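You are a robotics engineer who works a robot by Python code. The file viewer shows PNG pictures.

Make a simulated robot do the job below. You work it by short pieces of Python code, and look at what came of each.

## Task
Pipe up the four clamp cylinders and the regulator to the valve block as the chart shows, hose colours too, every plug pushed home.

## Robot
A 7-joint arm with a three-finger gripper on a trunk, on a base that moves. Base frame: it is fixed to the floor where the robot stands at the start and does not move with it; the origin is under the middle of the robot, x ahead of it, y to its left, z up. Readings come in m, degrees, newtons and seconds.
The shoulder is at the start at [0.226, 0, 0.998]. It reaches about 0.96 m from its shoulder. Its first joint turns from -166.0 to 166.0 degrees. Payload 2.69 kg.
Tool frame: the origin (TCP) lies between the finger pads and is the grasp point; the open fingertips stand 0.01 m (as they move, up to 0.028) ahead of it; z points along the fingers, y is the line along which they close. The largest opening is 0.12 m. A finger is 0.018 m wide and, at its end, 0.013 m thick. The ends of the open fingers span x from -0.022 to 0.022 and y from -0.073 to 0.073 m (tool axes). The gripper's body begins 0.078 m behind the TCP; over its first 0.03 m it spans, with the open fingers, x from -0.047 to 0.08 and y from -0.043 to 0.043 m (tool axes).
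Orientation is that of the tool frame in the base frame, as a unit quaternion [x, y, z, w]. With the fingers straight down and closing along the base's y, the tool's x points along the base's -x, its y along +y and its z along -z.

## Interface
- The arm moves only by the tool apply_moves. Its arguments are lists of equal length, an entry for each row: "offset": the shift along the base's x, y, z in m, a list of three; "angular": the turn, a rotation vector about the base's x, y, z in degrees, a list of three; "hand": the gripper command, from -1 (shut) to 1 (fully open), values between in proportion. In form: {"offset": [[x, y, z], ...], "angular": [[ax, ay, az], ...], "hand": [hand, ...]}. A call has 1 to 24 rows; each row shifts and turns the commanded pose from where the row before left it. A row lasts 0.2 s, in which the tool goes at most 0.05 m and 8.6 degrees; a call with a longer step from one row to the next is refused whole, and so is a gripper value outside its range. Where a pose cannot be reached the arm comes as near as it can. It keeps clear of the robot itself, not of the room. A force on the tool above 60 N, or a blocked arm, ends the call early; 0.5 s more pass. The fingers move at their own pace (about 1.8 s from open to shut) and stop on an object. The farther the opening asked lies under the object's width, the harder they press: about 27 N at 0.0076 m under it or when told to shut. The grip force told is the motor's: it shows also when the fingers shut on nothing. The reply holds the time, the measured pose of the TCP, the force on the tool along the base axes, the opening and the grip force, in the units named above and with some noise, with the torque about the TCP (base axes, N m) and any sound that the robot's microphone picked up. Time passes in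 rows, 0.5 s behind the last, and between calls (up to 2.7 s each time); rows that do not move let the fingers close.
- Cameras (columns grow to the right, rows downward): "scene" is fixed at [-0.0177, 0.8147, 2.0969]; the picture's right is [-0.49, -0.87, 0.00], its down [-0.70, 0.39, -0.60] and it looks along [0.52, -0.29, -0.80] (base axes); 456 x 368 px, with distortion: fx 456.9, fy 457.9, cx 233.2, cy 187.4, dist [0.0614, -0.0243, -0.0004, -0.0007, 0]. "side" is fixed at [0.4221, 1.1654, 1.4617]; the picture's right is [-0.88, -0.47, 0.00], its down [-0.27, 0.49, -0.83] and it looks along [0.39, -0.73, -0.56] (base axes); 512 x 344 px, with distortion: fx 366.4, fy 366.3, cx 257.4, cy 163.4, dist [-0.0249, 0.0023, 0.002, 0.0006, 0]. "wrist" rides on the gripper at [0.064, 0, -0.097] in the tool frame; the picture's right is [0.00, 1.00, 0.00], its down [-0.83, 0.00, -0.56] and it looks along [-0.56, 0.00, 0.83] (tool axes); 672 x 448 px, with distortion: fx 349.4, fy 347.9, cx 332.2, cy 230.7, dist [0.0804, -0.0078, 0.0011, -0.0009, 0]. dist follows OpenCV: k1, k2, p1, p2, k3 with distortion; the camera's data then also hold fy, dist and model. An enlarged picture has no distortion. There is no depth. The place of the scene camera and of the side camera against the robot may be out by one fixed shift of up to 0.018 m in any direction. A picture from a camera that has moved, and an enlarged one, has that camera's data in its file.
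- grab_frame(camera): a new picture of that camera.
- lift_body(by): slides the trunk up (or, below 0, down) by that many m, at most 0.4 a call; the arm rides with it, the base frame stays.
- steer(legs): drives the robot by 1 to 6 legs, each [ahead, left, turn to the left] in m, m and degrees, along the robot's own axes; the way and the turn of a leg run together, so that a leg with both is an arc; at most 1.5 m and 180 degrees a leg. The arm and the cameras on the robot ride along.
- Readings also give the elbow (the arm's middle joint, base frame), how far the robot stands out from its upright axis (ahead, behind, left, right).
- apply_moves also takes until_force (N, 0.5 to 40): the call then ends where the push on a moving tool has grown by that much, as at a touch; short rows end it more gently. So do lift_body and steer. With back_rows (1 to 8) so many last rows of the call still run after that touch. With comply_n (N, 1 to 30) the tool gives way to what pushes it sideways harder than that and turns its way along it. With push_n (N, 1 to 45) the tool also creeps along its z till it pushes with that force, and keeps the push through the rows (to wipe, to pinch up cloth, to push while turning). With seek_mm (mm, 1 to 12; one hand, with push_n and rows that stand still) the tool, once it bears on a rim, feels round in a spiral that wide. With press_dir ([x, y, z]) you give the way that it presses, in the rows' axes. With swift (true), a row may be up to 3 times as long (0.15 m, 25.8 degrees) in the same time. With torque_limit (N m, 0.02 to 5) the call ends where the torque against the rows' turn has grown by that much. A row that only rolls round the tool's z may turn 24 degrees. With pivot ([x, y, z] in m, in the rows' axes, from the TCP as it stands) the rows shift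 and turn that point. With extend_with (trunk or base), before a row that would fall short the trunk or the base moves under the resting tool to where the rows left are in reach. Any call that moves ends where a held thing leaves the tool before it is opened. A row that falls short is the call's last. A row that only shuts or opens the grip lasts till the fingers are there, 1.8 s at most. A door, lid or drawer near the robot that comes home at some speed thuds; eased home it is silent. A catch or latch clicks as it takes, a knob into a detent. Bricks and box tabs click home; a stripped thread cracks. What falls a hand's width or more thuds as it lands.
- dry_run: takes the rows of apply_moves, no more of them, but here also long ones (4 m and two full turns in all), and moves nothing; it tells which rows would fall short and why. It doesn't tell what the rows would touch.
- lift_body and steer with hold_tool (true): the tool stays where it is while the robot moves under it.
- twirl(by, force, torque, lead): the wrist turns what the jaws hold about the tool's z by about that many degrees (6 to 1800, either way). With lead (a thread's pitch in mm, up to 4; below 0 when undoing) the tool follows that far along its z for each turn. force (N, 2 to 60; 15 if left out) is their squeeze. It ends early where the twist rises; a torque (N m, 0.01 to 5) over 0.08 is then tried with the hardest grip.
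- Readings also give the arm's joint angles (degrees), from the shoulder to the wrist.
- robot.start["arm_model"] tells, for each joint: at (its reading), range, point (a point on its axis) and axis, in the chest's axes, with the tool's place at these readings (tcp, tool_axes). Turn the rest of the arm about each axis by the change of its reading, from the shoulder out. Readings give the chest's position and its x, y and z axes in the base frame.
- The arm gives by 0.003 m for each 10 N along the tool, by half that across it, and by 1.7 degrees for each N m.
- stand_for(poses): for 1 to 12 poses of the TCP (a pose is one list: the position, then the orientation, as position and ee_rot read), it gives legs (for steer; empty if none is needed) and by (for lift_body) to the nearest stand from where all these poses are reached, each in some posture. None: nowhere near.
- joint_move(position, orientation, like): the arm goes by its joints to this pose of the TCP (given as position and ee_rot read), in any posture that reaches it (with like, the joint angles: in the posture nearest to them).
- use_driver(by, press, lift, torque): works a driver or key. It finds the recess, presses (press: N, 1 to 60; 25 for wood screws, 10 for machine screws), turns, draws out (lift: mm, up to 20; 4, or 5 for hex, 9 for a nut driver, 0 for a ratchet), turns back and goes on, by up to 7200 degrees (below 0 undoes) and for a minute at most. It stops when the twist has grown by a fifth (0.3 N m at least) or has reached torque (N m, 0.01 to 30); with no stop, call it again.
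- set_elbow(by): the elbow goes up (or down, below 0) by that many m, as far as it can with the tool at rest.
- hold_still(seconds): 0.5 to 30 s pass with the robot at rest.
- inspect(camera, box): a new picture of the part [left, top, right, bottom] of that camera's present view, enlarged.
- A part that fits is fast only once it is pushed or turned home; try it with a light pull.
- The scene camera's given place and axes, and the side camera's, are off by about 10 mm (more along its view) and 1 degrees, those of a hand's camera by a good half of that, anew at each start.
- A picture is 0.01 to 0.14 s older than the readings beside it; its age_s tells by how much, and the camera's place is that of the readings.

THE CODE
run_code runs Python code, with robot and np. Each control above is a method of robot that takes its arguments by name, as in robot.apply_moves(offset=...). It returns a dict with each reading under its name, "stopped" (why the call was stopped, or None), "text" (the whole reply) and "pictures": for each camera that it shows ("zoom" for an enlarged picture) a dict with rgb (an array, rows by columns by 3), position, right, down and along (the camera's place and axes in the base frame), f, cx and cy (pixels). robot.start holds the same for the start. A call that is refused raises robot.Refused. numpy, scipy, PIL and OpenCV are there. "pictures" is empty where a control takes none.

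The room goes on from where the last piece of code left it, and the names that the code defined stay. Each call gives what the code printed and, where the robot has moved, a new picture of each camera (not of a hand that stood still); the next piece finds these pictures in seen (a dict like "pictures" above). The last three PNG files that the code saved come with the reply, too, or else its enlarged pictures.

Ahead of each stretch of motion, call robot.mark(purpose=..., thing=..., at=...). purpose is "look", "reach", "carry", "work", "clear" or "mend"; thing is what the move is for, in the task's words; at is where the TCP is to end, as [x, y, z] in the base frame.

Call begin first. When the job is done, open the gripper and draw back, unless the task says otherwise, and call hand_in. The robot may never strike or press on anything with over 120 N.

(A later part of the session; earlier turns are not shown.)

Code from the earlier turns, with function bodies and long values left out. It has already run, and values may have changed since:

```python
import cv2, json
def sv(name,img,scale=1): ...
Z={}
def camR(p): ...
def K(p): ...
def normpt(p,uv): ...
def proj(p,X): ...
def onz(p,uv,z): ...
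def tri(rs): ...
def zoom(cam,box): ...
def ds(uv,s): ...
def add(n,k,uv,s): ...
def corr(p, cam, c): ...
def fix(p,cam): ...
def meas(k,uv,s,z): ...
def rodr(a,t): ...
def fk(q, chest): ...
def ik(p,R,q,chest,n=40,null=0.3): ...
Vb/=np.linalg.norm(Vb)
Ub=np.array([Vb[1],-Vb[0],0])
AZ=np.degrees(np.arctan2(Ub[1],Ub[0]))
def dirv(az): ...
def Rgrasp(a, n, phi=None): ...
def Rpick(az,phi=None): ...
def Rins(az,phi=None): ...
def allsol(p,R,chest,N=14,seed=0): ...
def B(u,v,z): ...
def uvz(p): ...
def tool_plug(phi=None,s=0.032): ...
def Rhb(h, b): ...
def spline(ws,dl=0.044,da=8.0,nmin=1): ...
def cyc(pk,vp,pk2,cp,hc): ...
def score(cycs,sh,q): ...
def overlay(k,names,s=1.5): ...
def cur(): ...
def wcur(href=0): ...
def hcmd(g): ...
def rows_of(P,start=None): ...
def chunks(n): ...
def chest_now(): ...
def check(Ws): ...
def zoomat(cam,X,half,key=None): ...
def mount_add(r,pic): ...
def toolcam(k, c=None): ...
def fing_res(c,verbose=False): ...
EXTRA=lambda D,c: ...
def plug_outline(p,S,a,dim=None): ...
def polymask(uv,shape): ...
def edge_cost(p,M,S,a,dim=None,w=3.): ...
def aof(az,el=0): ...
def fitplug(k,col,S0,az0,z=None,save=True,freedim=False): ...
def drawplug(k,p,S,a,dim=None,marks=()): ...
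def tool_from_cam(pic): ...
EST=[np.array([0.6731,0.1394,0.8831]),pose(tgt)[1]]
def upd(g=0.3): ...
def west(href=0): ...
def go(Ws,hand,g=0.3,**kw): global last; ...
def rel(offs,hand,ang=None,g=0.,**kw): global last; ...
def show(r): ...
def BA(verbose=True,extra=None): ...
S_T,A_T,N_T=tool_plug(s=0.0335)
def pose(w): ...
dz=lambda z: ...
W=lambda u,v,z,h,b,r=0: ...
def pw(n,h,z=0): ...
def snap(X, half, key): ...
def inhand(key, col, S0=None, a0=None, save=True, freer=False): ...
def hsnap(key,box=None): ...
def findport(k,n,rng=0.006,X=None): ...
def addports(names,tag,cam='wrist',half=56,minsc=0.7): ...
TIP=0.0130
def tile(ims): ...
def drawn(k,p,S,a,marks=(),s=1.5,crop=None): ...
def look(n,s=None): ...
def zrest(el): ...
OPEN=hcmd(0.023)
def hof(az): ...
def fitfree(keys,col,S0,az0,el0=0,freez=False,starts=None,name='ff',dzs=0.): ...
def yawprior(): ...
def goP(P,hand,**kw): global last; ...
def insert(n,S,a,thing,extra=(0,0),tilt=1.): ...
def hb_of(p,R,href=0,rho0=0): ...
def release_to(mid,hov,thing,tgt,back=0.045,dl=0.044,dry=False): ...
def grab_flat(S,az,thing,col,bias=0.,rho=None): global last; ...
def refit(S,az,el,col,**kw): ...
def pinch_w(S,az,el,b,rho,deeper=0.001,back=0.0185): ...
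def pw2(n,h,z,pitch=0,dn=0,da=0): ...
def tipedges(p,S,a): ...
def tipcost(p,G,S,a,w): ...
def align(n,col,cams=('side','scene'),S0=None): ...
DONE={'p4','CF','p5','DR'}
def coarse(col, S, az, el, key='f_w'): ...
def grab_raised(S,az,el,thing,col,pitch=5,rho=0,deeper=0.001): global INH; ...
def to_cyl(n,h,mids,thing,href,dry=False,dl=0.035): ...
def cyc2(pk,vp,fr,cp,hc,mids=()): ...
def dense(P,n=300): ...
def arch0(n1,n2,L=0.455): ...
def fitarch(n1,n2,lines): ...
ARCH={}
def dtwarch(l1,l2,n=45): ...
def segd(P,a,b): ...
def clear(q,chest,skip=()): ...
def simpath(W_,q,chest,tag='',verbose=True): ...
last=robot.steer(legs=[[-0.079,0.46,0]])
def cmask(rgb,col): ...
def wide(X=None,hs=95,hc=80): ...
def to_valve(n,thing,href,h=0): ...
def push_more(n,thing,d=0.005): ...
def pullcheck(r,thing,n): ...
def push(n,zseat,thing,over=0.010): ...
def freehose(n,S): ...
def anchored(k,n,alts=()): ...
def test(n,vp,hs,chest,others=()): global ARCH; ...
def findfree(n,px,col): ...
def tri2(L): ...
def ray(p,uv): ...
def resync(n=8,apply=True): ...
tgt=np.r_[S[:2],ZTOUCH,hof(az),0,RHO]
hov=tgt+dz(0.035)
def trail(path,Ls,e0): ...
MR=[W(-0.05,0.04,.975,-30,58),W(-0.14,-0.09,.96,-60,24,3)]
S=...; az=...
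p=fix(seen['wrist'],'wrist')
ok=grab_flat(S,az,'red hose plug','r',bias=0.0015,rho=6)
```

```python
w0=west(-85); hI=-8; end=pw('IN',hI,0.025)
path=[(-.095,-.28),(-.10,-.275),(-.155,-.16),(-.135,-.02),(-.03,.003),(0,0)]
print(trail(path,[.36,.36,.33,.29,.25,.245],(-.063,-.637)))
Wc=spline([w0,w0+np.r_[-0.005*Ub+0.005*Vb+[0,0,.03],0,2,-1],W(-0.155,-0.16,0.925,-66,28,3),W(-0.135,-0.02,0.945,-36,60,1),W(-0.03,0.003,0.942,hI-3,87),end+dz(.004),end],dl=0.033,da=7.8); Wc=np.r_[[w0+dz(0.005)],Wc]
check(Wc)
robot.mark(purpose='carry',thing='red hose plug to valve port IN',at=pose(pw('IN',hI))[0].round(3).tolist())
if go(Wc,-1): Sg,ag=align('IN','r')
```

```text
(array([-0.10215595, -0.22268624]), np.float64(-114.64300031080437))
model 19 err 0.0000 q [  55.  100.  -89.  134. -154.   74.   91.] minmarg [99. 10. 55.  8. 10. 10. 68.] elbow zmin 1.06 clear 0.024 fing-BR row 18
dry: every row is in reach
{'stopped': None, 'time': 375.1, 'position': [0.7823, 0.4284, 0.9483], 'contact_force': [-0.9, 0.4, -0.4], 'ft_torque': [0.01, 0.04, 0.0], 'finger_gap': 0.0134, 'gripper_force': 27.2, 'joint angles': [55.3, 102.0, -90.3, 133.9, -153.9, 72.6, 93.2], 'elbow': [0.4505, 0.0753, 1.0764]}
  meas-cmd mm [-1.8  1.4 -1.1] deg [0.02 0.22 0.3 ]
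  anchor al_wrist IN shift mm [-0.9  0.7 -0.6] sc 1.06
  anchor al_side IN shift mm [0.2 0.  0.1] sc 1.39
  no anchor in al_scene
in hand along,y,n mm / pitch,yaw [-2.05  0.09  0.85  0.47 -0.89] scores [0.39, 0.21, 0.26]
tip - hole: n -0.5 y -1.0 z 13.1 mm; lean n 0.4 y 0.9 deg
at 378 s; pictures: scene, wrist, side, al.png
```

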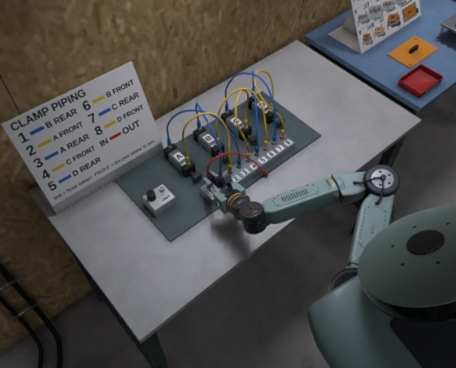

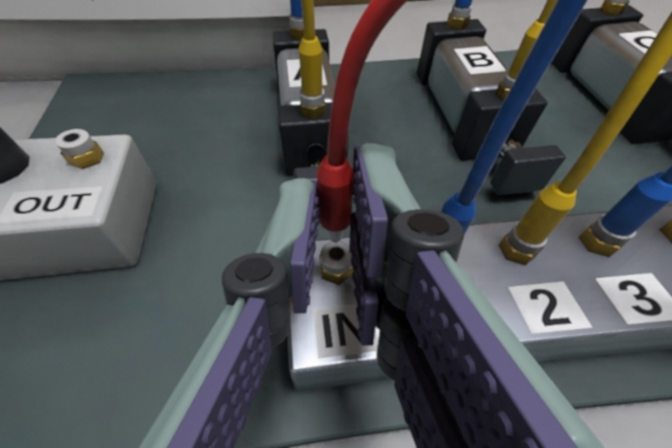

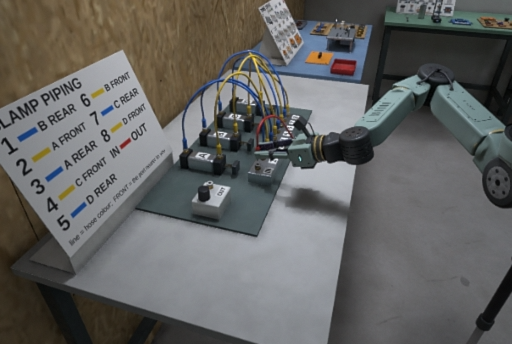

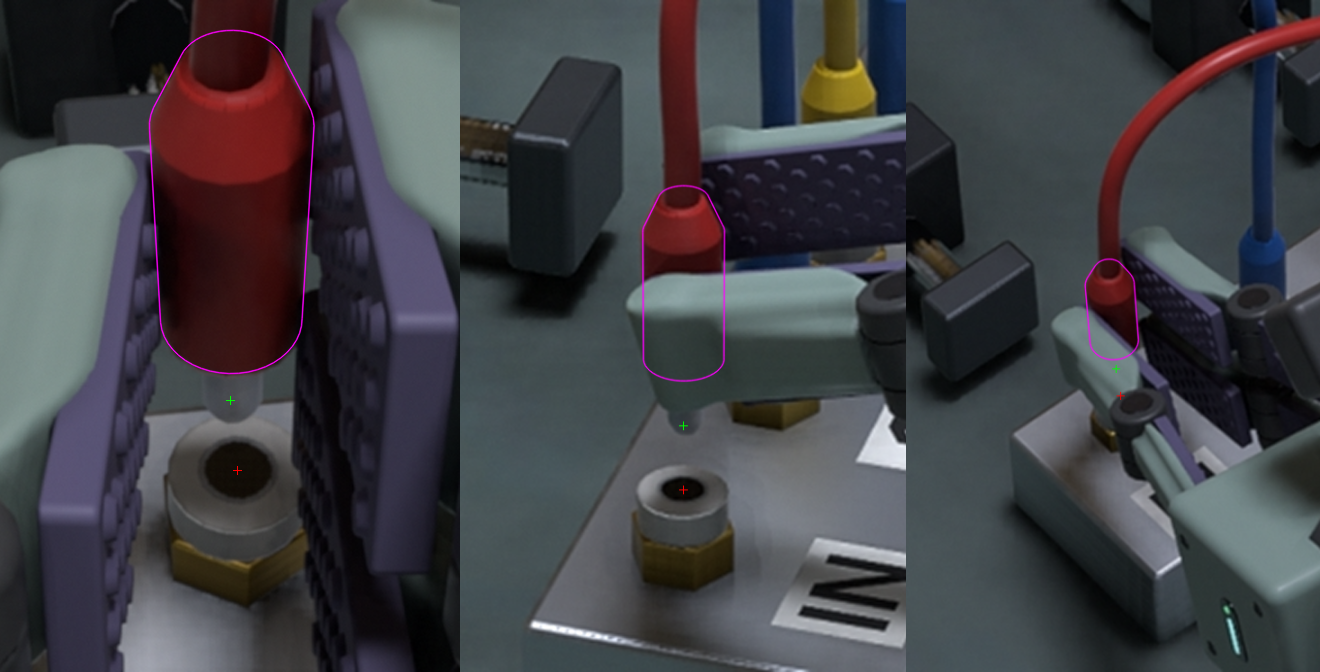

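```python
ok=insert('IN',Sg,ag,'red hose plug',extra=(0.,-0.2),tilt=0.); print(ok)
X=B(-.07,-.15,.9); zoomat('side',X,45,'r_s'); zoomat('scene',X,45,'r_c'); sv('t.png',tile([cv2.resize(np.ascontiguousarray(Z[k]['rgb']),None,fx=1.5,fy=1.5) for k in ('r_s','r_c')]))
```

```text
{'stopped': None, 'time': 381.1, 'position': [0.7842, 0.4276, 0.9307], 'contact_force': [0.8, -0.2, 2.8], 'ft_torque': [0.01, -0.08, -0.02], 'finger_gap': 0.0134, 'gripper_force': 26.8, 'joint angles': [55.0, 100.6, -93.4, 134.1, -157.6, 72.8, 94.6], 'elbow': [0.4525, 0.0742, 1.0659]}
  to go mm 7.8
{'stopped': None, 'time': 383.1, 'position': [0.7841, 0.4266, 0.9228], 'contact_force': [0.9, -0.9, 19.6], 'ft_torque': [-0.04, -0.49, -0.07], 'finger_gap': 0.0134, 'gripper_force': 26.7, 'joint angles': [54.7, 98.9, -95.2, 134.2, -161.4, 73.4, 95.3], 'elbow': [0.4585, 0.0732, 1.0506]}
  >> heard: snap
  meas-cmd mm [ 0.  -0.   9.9]
  to go mm -0.1 SNAP
{'stopped': None, 'time': 384.2, 'position': [0.785, 0.4268, 0.9244], 'contact_force': [-0.7, 1.5, -8.5], 'ft_torque': [0.04, 0.27, 0.04], 'finger_gap': 0.0134, 'gripper_force': 26.8, 'joint angles': [55.0, 101.0, -93.4, 133.9, -156.6, 72.3, 94.6], 'elbow': [0.4518, 0.0747, 1.0643]}
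  >> mean force: [-0.74, 0.09, -7.37]
  meas-cmd mm [ 0.9  0.2 -2.6]
True
at 384 s; pictures: scene, wrist, side, look.png, t.png
```

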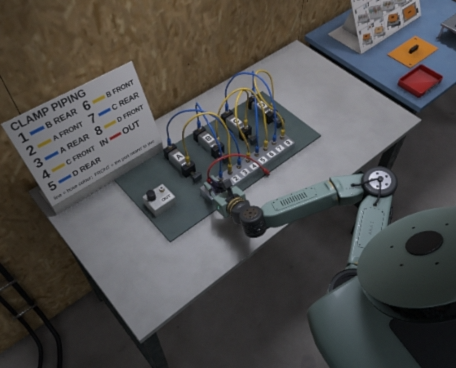

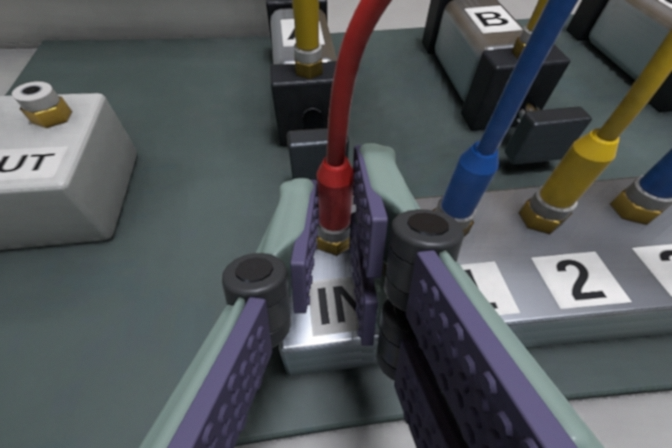

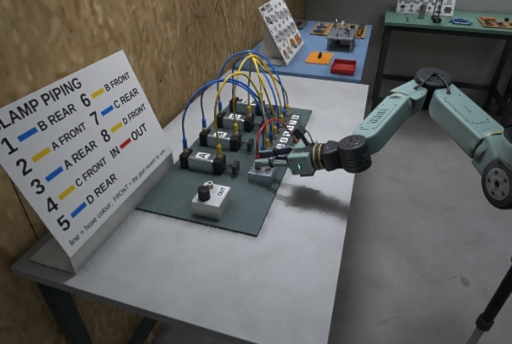

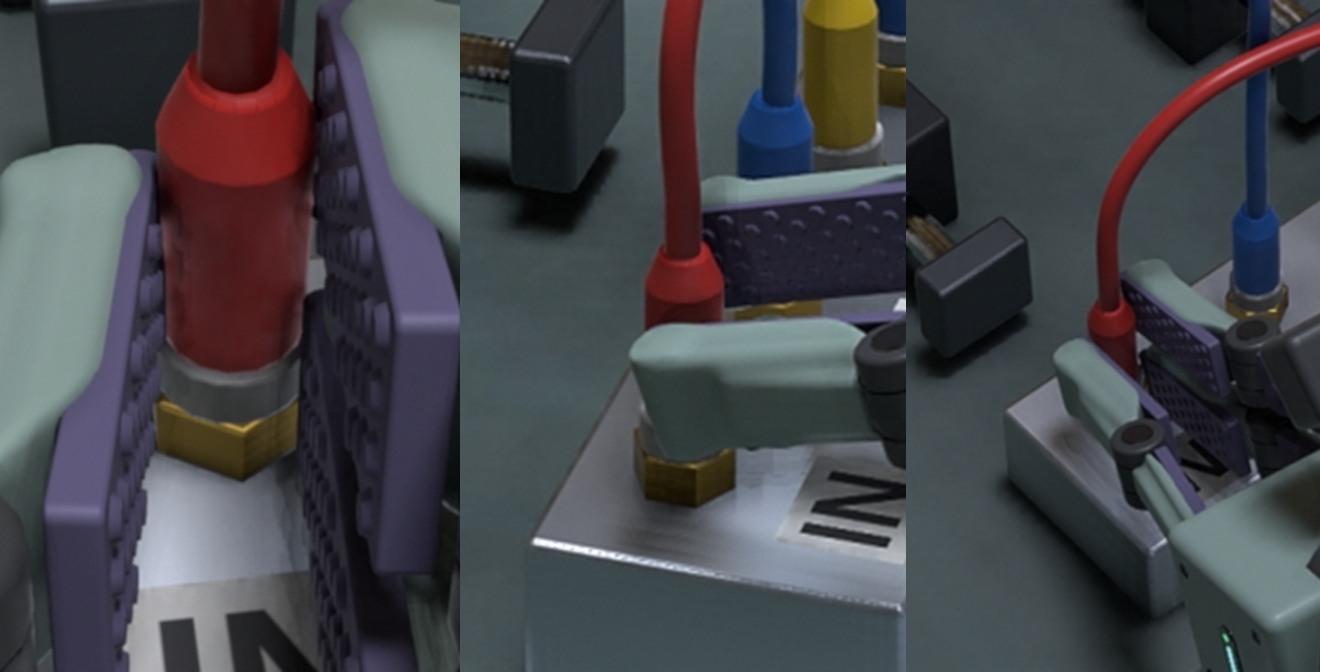

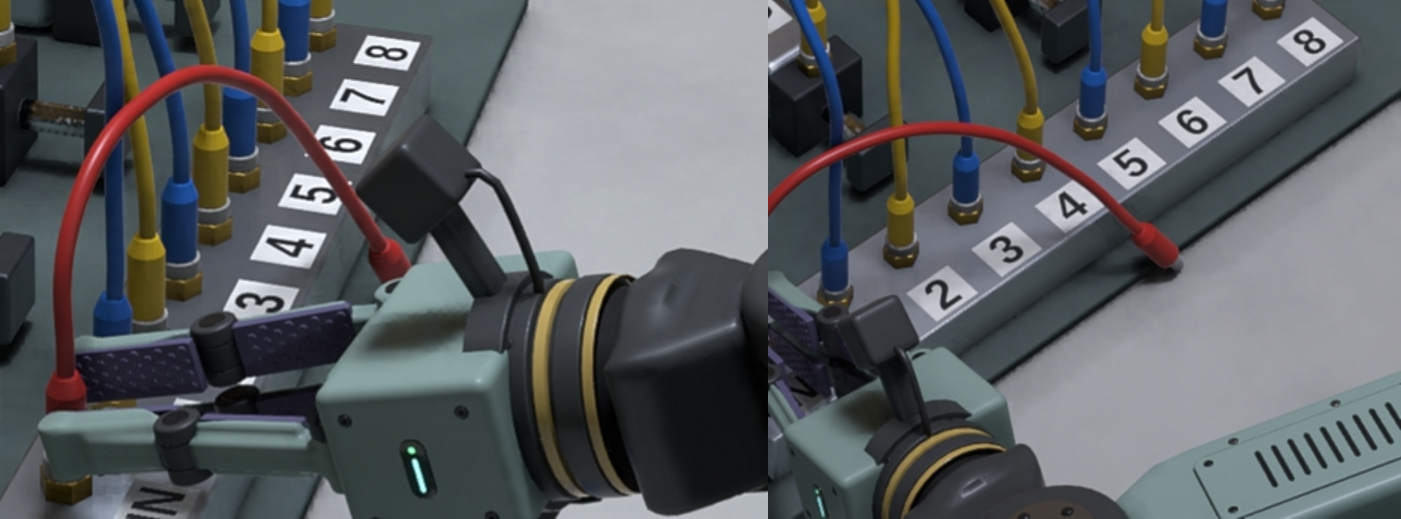

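```python
DONE.add('IN')
Xr=onz(fix(Z['r_c'],'scene'),((1168-768)/1.5,258/1.5),0.858); print(uvz(Xr))
Xb,er=tri([ray(fix(Z['r_c'],'scene'),((1141-768)/1.5,231/1.5)),ray(fix(Z['r_s'],'side'),(383/1.5,245/1.5))]); print('back',uvz(Xb),er)
zoomat('side',Xr+[0,0,.01],22,'f_s2'); zoomat('scene',Xr+[0,0,.01],22,'f_c2'); sv('t.png',tile([cv2.resize(np.ascontiguousarray(Z[k]['rgb']),None,fx=1.5,fy=1.5) for k in ('f_s2','f_c2')]))
```

```text
[-0.0502 -0.2023  0.858 ]
back [-0.0593 -0.1777  0.8961] [np.float64(0.006306833072816523), np.float64(0.006306833072816403)]
at 384 s; pictures: t.png
```

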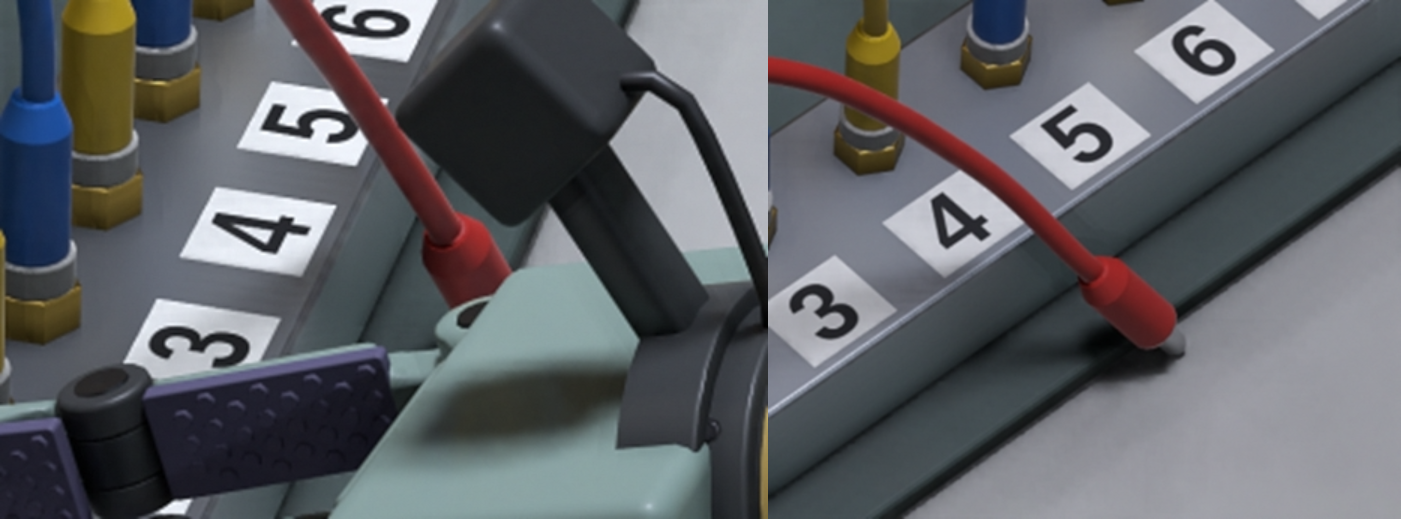

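```python
sc_=519/Z['f_c2']['rgb'].shape[0]; ss_=519/Z['f_s2']['rgb'].shape[0]; print(sc_,ss_)
pc=fix(Z['f_c2'],'scene'); ps=fix(Z['f_s2'],'side')
Xt=onz(pc,((1176-768)/sc_,347/sc_),0.8515); print('tip',uvz(Xt))
Xb,er=tri([ray(pc,((1094-768)/sc_,273/sc_)),ray(ps,(447/ss_,232/ss_))]); print('back',uvz(Xb),er)
d=Xt-Xb; print(np.linalg.norm(d),np.degrees(np.arctan2(d[1],d[0]))-AZ,np.degrees(np.arcsin(-d[2]/np.linalg.norm(d))))
a=d/np.linalg.norm(d); S0=Xt-TIP*a
S,az,el=fitfree(['f_c2','f_s2'],'r',S0,np.degrees(np.arctan2(d[1],d[0])),np.degrees(np.arcsin(-a[2])))
KN,er=tri([ray(fix(Z['kn_s'],'side'),(390/1.5,242/1.5)),ray(fix(Z['kn_c'],'scene'),((1087-768)/1.391,248/1.391))]); print('knob top',uvz(KN),er)
```

```text
1.3914209115281502 1.5
tip [-0.072  -0.2092  0.8515]
back [-0.0606 -0.1903  0.8839] [np.float64(7.454751682811232e-05), np.float64(7.454751682798745e-05)]
0.039198251289764716 -121.16204803627586 55.8649567667231
plug [0.7818 0.2147 0.8608] uvz [-0.068  -0.2044  0.8608] h 63.5 el 56.8 above rest 0.0 mm shifts [-0.   0.9] scores [0.45, 0.24]
knob top [0.0798 0.17   0.9266] [np.float64(0.00047167372485123327), np.float64(0.00047167372485096667)]
at 384 s; pictures: ff.png
```

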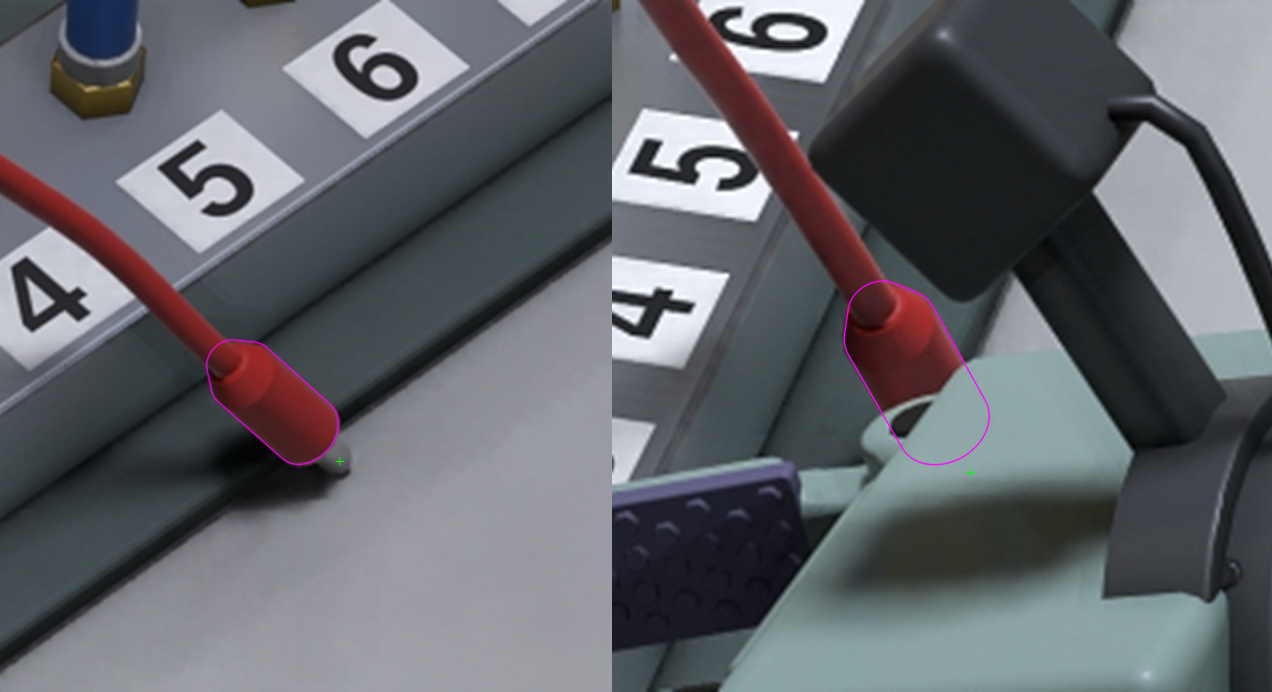

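```python
def fingerpts(g=0.0114):
    P=[]
    for xs,sg in (((-.009,.009),-1),((.004,.022),1),((-.022,-.004),1)):
        for x in np.linspace(*xs,3):
            for y in np.linspace(g,g+.013,3):
                for z in np.linspace(-.012,.028,9): P.append((x,sg*y,z))
            for y in np.linspace(g,.042,3):
                for z in np.linspace(-.07,-.012,6): P.append((x,sg*y,z))
    return np.array(P)
def boxd(Q,lo,hi):
    d=np.maximum(np.array(lo)-Q,Q-np.array(hi)); return np.where((d>0).any(1),np.linalg.norm(np.maximum(d,0),axis=1),d.max(1))
O_=B(0,0,0)
def fclear(w,g=0.0114):
    p,R=pose(w); X=p+fingerpts(g)@R.T; Q=np.c_[(X-O_)@Ub,(X-O_)@Vb,X[:,2]]
    return [round(float(x*1e3),1) for x in (boxd(Q,(-.046,-.37,.85),(.02,.03,.8885)).min(),boxd(Q,(-.069,-.48,.8),(.3,.25,.855)).min(),(Q[:,2]-.8488).min())]
Sr,azr,elr=S,az,el
for pitch in (0,5):
  for rho in (0,20,30,40,50,60):
    w=pinch_w(Sr,azr,elr,elr-pitch,rho); R=pose(w)[1]
    print(pitch,rho,'block,plate,table',fclear(w),'closed',fclear(w,.0065),'tool z',np.round([R[:,2]@Ub,R[:,2]@Vb,R[2,2]],2),'y',np.round([R[:,1]@Ub,R[:,1]@Vb,R[2,1]],2))
```

```text
0 0 block,plate,table [-7.8, 1.5, 7.7] closed [-5.1, 1.5, 7.7] tool z [ 0.27  0.55 -0.79] y [ 0.89 -0.45 -0.  ]
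0 20 block,plate,table [-5.0, 3.4, 9.6] closed [-1.5, 2.5, 8.7] tool z [ 0.54  0.36 -0.76] y [ 0.71 -0.68  0.19]
0 30 block,plate,table [-2.6, 4.2, 8.8] closed [-0.2, 3.4, 9.0] tool z [ 0.65  0.24 -0.72] y [ 0.59 -0.76  0.27]
0 40 block,plate,table [0.4, 4.9, 6.8] closed [1.1, 4.5, 8.5] tool z [ 0.73  0.11 -0.67] y [ 0.45 -0.82  0.35]
0 50 block,plate,table [3.1, 5.1, 5.1] closed [3.1, 5.0, 7.1] tool z [ 0.8  -0.03 -0.61] y [ 0.29 -0.86  0.42]
0 60 block,plate,table [5.1, 2.0, 3.6] closed [5.0, 2.1, 5.9] tool z [ 0.83 -0.17 -0.53] y [ 0.12 -0.87  0.47]
5 0 block,plate,table [-7.9, 3.3, 9.5] closed [-6.4, 3.3, 9.5] tool z [ 0.24  0.48 -0.84] y [ 0.89 -0.45 -0.  ]
5 20 block,plate,table [-5.2, 5.5, 11.3] closed [-2.0, 4.6, 10.6] tool z [ 0.51  0.3  -0.81] y [ 0.72 -0.66  0.21]
5 30 block,plate,table [-2.9, 6.3, 8.8] closed [-0.6, 5.4, 10.3] tool z [ 0.62  0.18 -0.76] y [ 0.6  -0.74  0.31]
5 40 block,plate,table [-0.0, 7.2, 6.6] closed [0.4, 6.4, 8.5] tool z [ 0.71  0.06 -0.7 ] y [ 0.46 -0.79  0.4 ]
5 50 block,plate,table [2.5, 4.7, 4.6] closed [2.4, 5.6, 6.9] tool z [ 0.77 -0.08 -0.63] y [ 0.31 -0.83  0.47]
5 60 block,plate,table [4.5, 2.5, 2.9] closed [4.5, 3.0, 5.6] tool z [ 0.81 -0.21 -0.55] y [ 0.14 -0.83  0.54]
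at 384 s; pictures: none, as the robot has not moved
```

```python
RH,PI_=54,2
tgt=pinch_w(Sr,azr,elr,elr-PI_,RH); zt=pose(tgt)[1][:,2]; hov=tgt-np.r_[0.035*zt,0,0,0]; print(tgt,fclear(tgt),fclear(hov),uvz(hov[:3]))
ARCH['free']=dense([B(*x) for x in [(0,0,0.933),(-0.003,-0.01,0.97),(-0.012,-0.04,0.995),(-0.025,-0.08,0.99),(-0.04,-0.125,0.955),(-0.05,-0.155,0.92)]],60)
MR=[W(-0.10,-0.09,0.925,22,72,24)]
release_to(MR,hov,'free plug of the red hose',tgt,back=0.05,dry=True)
w0=west(-8); Ws=spline([w0,w0+np.r_[-0.05*dirv(AZ-8)+[0,0,.012],0,0,0]]+MR+[hov,tgt],dl=0.02); print([min(fclear(w)) for w in Ws])
q=simpath(Ws,np.array(last['joint angles']),chest_now(),'approach')
fr=ARCH.pop('free')
INH_=[-.8,0,-1+19.3*np.sin(np.radians(PI_)),PI_,0]
for hO in (-10,-25):
    end=pw2('OUT',hO,0.025,INH_[3],INH_[2]/1e3,INH_[0]/1e3)
    MO=[tgt,tgt+np.r_[-0.018*Ub+[0,0,.028],0,0,0],W(-0.125,-0.10,0.935,30,56,32),W(-0.125,0.03,0.955,-12,58,10),W(-0.04,0.125,0.968,hO-8,74,2),W(0.055,0.132,0.96,hO,86,0),end+dz(.008),end]
    Wc=spline(MO,dl=0.033,da=7.8); simpath(Wc,q,chest_now(),'carry')
ARCH['free']=fr
```

```text
[ 0.78246722  0.21402957  0.86013946 63.46615604 54.75318503 54.        ] [3.6, 4.0, 4.2] [38.4, 37.7, 24.7] [-0.0956 -0.2016  0.8807]
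model 8 err 0.0000 q [  90.   96.  -84.  133. -122.   52.   18.] minmarg [74. 21. 57.  2.  9. 37. 76.] elbow zmin 1.03 clear 0.035 fing-free row 6
dry: every row is in reach
[13.2, 17.9, 29.6, 40.8, 50.0, 56.5, 62.0, 66.4, 67.9, 66.4, 62.0, 52.9, 42.1, 28.4, 15.1, 3.6]
approach 16 err 0.0000 q [  85.   89.  -85.  128. -126.   55.   15.] minmarg [74. 23. 55.  2.  7. 37. 77.] elbow zmin 0.99 clear 0.008 fing-free row 0
carry 17 err 0.0000 q [  27.  105.  -93.  112. -147.   80.   95.] minmarg [76. 11. 54. 11. 17. 16. 72.] elbow zmin 1.01 clear 0.071 fing-DR row 0
carry 17 err 0.0000 q [  16.  110.  -99.  104. -140.   93.  105.] minmarg [76.  7. 48. 11. 24.  9. 61.] elbow zmin 1.01 clear 0.071 fing-DR row 0
at 384 s; pictures: scene, wrist, side
```

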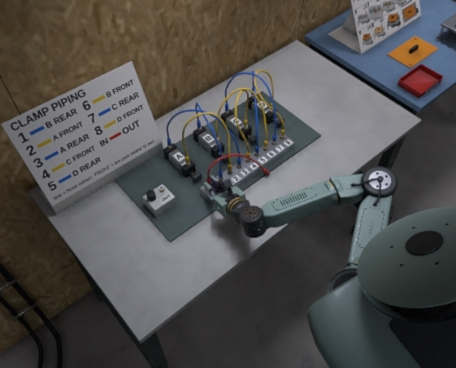

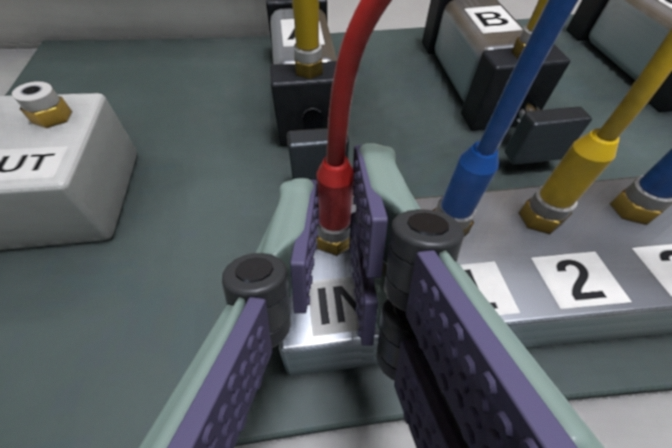

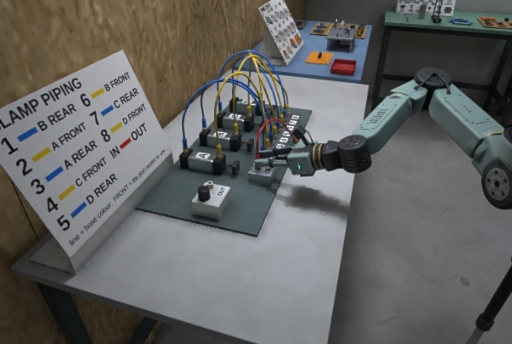

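```python
for M in ([W(-0.092,-0.07,0.925,12,62,22)],[W(-0.088,-0.06,0.925,8,62,20),W(-0.096,-0.15,0.902,42,54,44)],[W(-0.085,-0.05,0.925,4,66,16),W(-0.096,-0.14,0.905,36,54,42)]):
    release_to(M,hov,'free plug of the red hose',tgt,back=0.042,dry=True)
```

```text
model 9 err 0.0000 q [  89.   91.  -82.  133. -122.   56.   15.] minmarg [75. 19. 58.  5. 12. 35. 77.] elbow zmin 1.01 clear 0.031 fing-free row 7
dry: every row is in reach
model 10 err 0.0000 q [  89.   91.  -82.  133. -122.   56.   15.] minmarg [75. 18. 58.  5. 11. 32. 77.] elbow zmin 1.01 clear 0.026 fing-free row 7
dry: every row is in reach
model 10 err 0.0000 q [  89.   91.  -82.  133. -122.   55.   16.] minmarg [75. 19. 58.  5. 11. 32. 77.] elbow zmin 1.01 clear 0.025 fing-free row 7
dry: every row is in reach
at 384 s; pictures: scene, wrist, side
```

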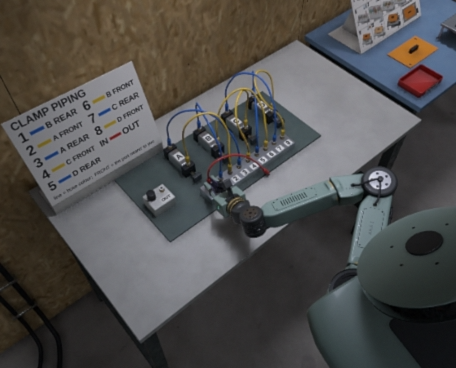

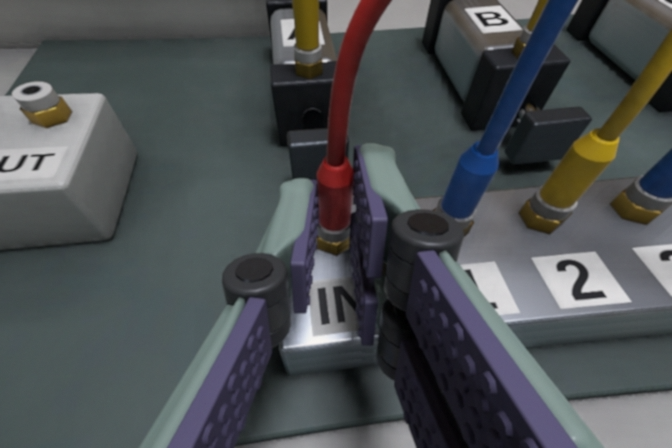

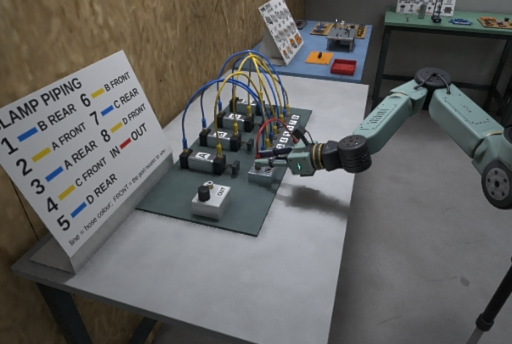

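```python
ok=release_to([W(-0.094,-0.07,0.925,12,62,22)],hov,'free plug of the red hose',tgt,back=0.044,dl=0.036)
del ARCH['free']
if ok: S,az,el=refit(Sr,azr,elr,'r')
```

```text
model 10 err 0.0000 q [  89.   91.  -81.  133. -122.   56.   15.] minmarg [75. 19. 57.  4.  9. 35. 77.] elbow zmin 1.00 clear 0.031 fing-free row 0
dry: every row is in reach
{'stopped': None, 'time': 385.3, 'position': [0.7721, 0.4262, 0.9259], 'contact_force': [-0.1, 0.4, -0.2], 'ft_torque': [0.0, 0.01, -0.01], 'finger_gap': 0.0227, 'gripper_force': 0.1, 'joint angles': [55.5, 100.9, -93.0, 136.1, -157.0, 74.5, 95.1], 'elbow': [0.4497, 0.0744, 1.0619]}
  meas-cmd mm [ 0.   0.2 -0.1]
{'stopped': None, 'time': 387.7, 'position': [0.7347, 0.2179, 0.907], 'contact_force': [-0.6, -0.5, 0.3], 'ft_torque': [-0.01, -0.01, -0.01], 'finger_gap': 0.0227, 'gripper_force': 0.2, 'joint angles': [90.4, 99.0, -85.9, 132.6, -122.8, 48.1, 20.8], 'elbow': [0.2526, -0.0092, 1.0587]}
  meas-cmd mm [ 0.9 -0.1 -0.3] deg [0.   0.08 0.29]
plug [0.7827 0.2142 0.8608] uvz [-0.0673 -0.205   0.8608] h 63.1 el 56.6 above rest 0.0 mm shifts [ 0.1  0.6  0.4 -0.1] scores [0.56, 0.42, 0.47]
at 388 s; pictures: scene, wrist, side, ff.png
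```

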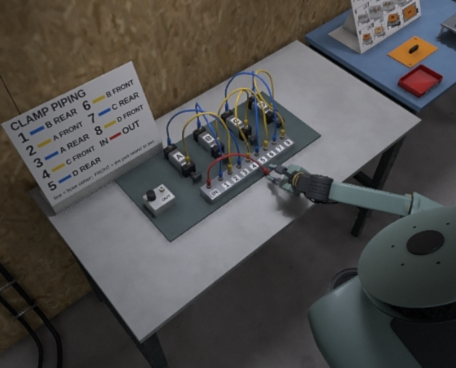

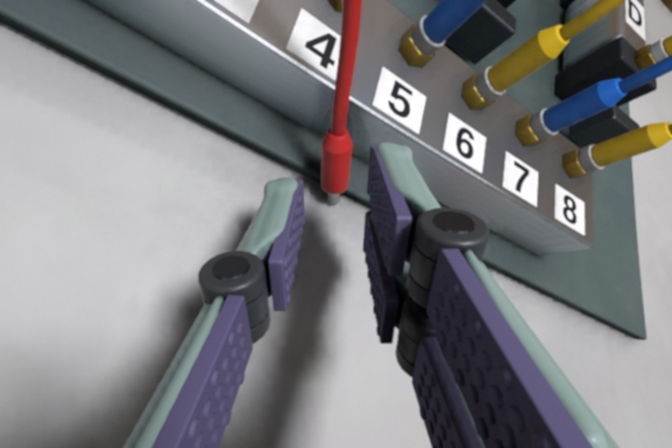

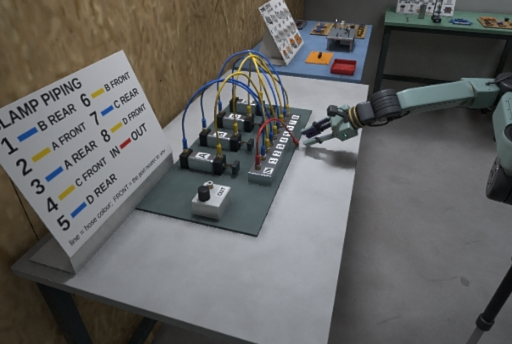

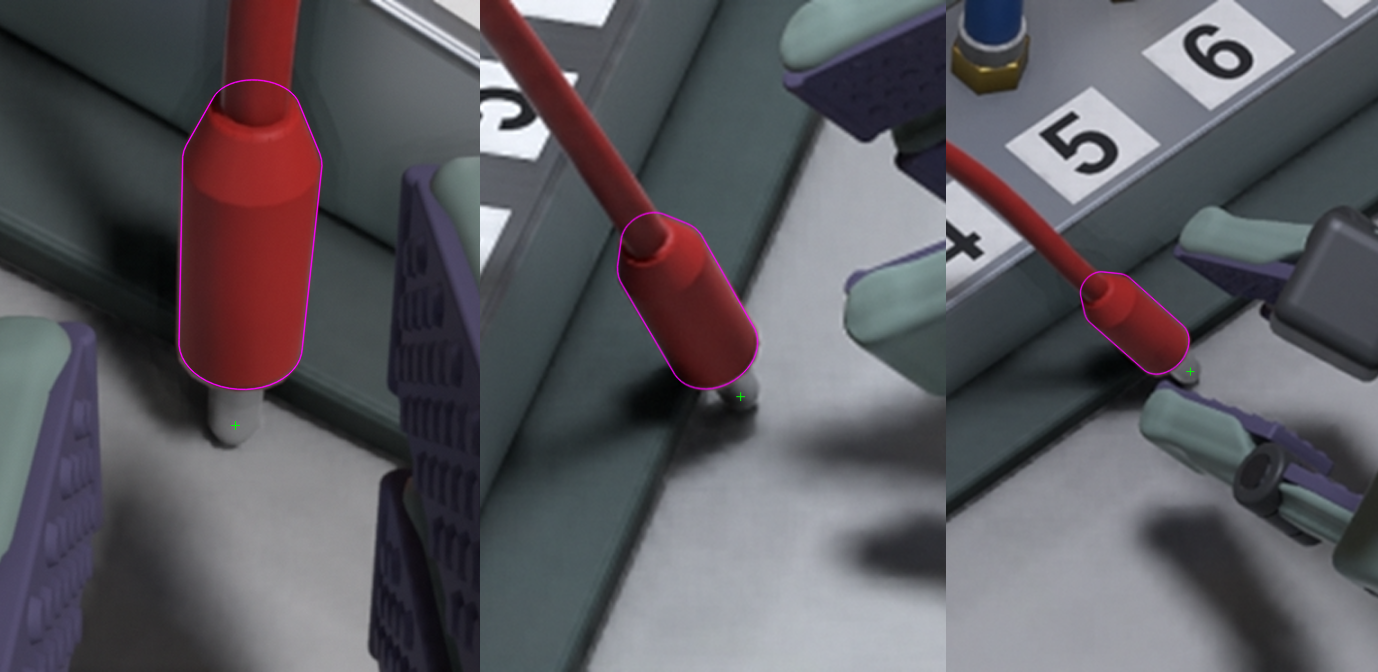

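```python
tgt=pinch_w(S,az,el,el,RH,deeper=0.0008); zt=pose(tgt)[1][:,2]; print(fclear(tgt),tgt)
bk=lambda d: tgt-np.r_[d*zt,0,0,0]
robot.mark(purpose='reach',thing='free plug of the red hose',at=pose(tgt)[0].round(3).tolist())
ok=go([bk(.022),bk(.011)],OPEN)
if ok:
    Ws=[bk(.006),bk(.003),bk(.001),tgt]+[tgt]*4
    ok=go(Ws,[OPEN]*4+[hcmd(.017),-1,-1,-1],until_force=6)
    hsnap('ih'); inhand('ih','r'); print(ok)
```

```text
[3.4, 3.2, 4.4] [ 0.78327012  0.2140067   0.8598236  63.09535252 56.56155575 54.        ]
{'stopped': None, 'time': 388.4, 'position': [0.7538, 0.2174, 0.8915], 'contact_force': [-0.5, 1.0, -0.4], 'ft_torque': [0.03, 0.0, -0.01], 'finger_gap': 0.0227, 'gripper_force': 0.1, 'joint angles': [87.7, 97.2, -88.5, 129.9, -126.5, 47.2, 22.9], 'elbow': [0.2697, -0.0094, 1.0443]}
  meas-cmd mm [ 0.  -1.  -1.3] deg [-0.37 -0.14 -0.17]
{'stopped': None, 'time': 390.9, 'position': [0.7629, 0.2188, 0.8879], 'contact_force': [-0.1, 0.8, -0.4], 'ft_torque': [-0.02, -0.03, -0.02], 'finger_gap': 0.0126, 'gripper_force': 26.8, 'joint angles': [86.2, 96.8, -89.1, 128.3, -126.5, 47.1, 22.7], 'elbow': [0.2803, -0.0064, 1.0417]}
  >> mean force: [0.15, -0.11, -0.02]
  meas-cmd mm [ 0.2 -0.3  1.5] deg [-0.03  0.23 -0.03]
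in hand: along,y,n (mm), pitch,yaw [ 3.49  0.06  2.16 -3.29 -0.57] score 0.54
True
at 391 s; pictures: scene, wrist, side, ih.png
```

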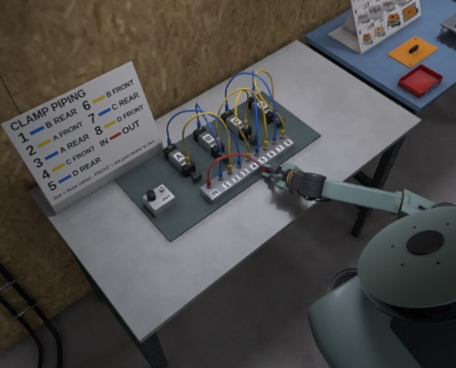

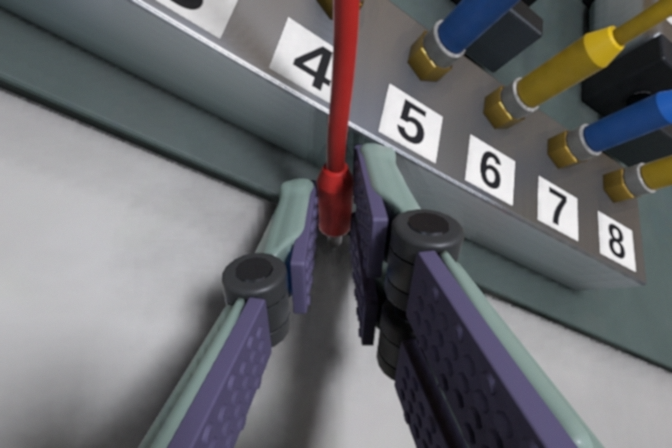

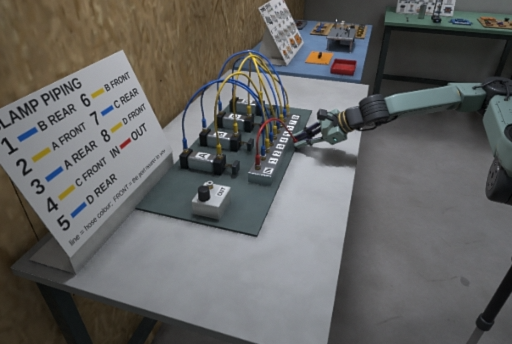

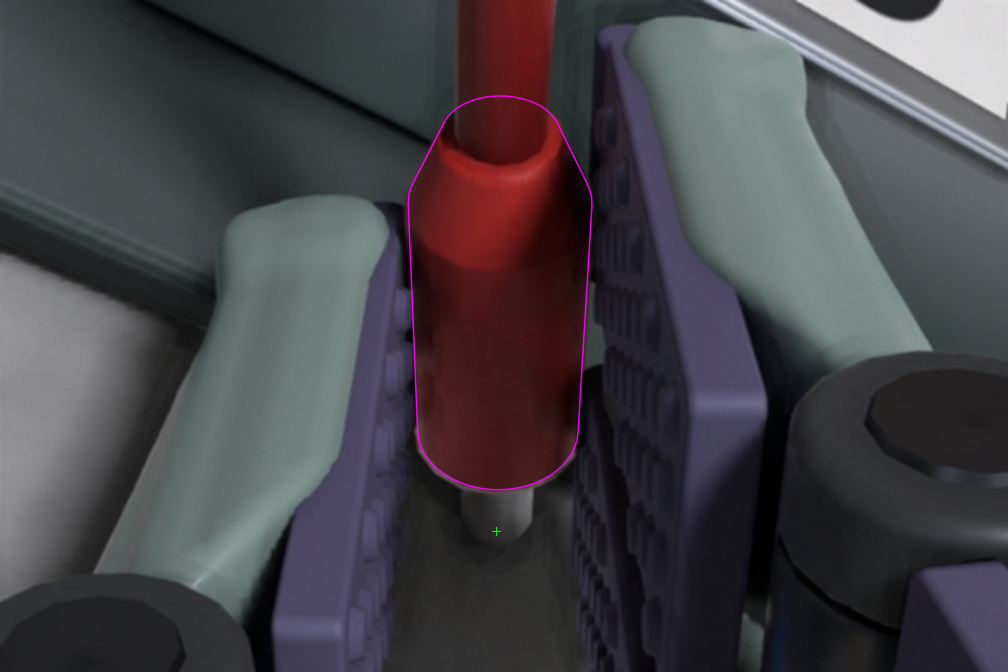

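```python
Gp=S-0.0185*aof(az,el)
zoomat('side',Gp,20,'f_s2'); zoomat('scene',Gp,22,'f_c2'); snap(S,110,'f_w')
S2,az2,el2=fitfree(['f_w','f_s2','f_c2'],'r',S,az,el)
p_,R_=EST; St=R_.T@(S2-p_); at=R_.T@aof(az2,el2); print('in tool',((St-S_T)@A_T*1e3).round(2),(St[1]*1e3).round(2),((St-S_T)@N_T*1e3).round(2),'pitch',np.degrees(np.arcsin(-at@N_T)).round(1),'grasp pt',(St-0.0185*at).round(4))
sv('t.png',tile([cv2.resize(np.ascontiguousarray(Z[k]['rgb']),None,fx=1.8,fy=1.8) for k in ('f_s2','f_c2')]))
```

```text
plug [0.7829 0.2141 0.8608] uvz [-0.067  -0.2052  0.8608] h 64.8 el 56.7 above rest 0.0 mm shifts [0.  0.9 0.1 0.6] scores [0.38, 0.21, 0.28]
in tool -0.46 -0.02 -0.46 pitch -0.9 grasp pt [ 0.0056 -0.0002  0.0249]
at 391 s; pictures: ff.png, t.png
```

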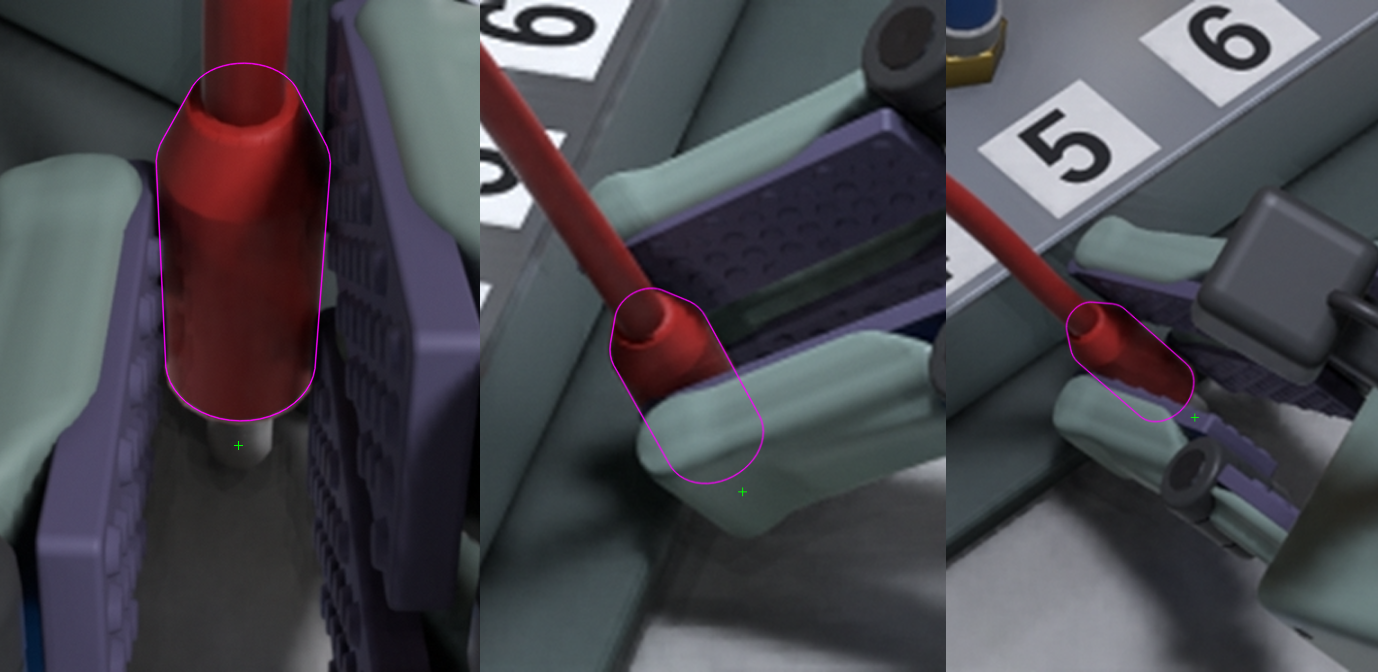

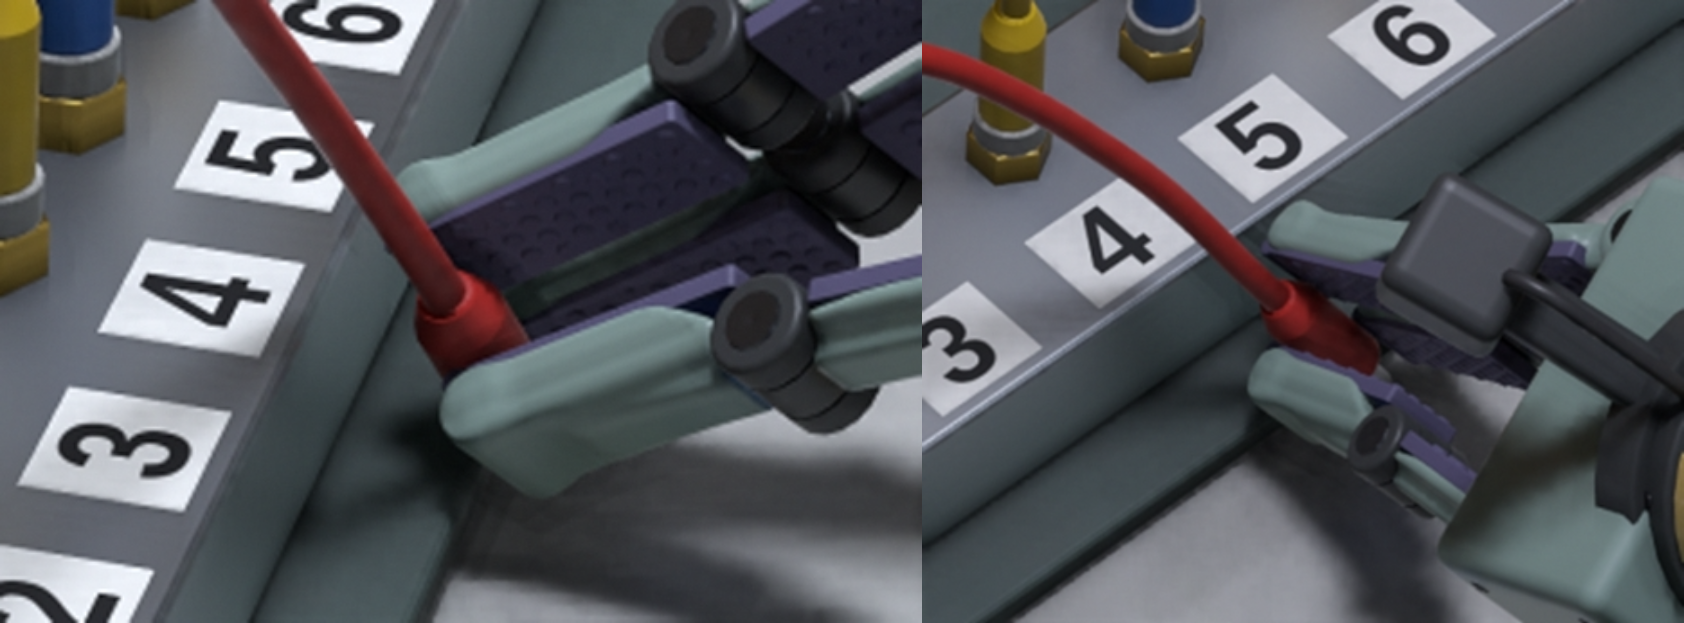

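```python
kn=uvz(KN)
def kclear(w,g):
    p,R=pose(w); X=p+fingerpts(g)@R.T; Q=np.c_[(X-O_)@Ub,(X-O_)@Vb,X[:,2]]
    dr=np.hypot(Q[:,0]-kn[0],Q[:,1]-kn[1])-0.0145; dzz=Q[:,2]-kn[2]
    return round(float(np.where((dr>0)|(dzz>0),np.hypot(np.maximum(dr,0),np.maximum(dzz,0)),np.maximum(dr,dzz)).min()*1e3),1)
INH=[-.5,0,-.3,-0.5,0]
for hO in (-10,0,8,15): print(hO,kclear(pw('OUT',hO),.0065),kclear(pw('OUT',hO),.0114))
for hO in (0,8):
    end=pw2('OUT',hO,0.025,INH[3],INH[2]/1e3,INH[0]/1e3)
    MO=[tgt,tgt+np.r_[-0.018*Ub+[0,0,.028],0,0,0],W(-0.122,-0.10,0.935,30,56,32),W(-0.12,0.03,0.955,-4,58,10),W(-0.04,0.118,0.968,hO-6,74,2),W(0.055,0.126,0.96,hO,86,0),end+dz(.008),end]
    Wc=np.r_[[tgt+np.r_[-0.003*Ub+[0,0,.005],0,0,0]],spline(MO,dl=0.031,da=7.8)]; check(Wc); print([min(fclear(w,.0065)) for w in Wc[:4]],min(kclear(w,.0065) for w in Wc))
```

```text
-10 7.3 2.4
0 8.4 3.5
8 8.6 3.7
15 9.1 4.5
model 19 err 0.0000 q [  34.   99.  -90.  116. -154.   70.   88.] minmarg [75. 15. 57. 11. 10. 21. 84.] elbow zmin 1.04 clear 0.064 fing-DR row 0
dry: every row is in reach
[8.3, 30.8, 51.3, 64.1] 16.9
model 19 err 0.0000 q [  39.   92.  -86.  117. -154.   62.   76.] minmarg [75. 15. 59. 11. 10. 21. 90.] elbow zmin 1.01 clear 0.064 fing-DR row 0
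dry: every row is in reach
[8.3, 30.7, 51.2, 64.0] 17.2
at 391 s; pictures: scene, wrist, side
```

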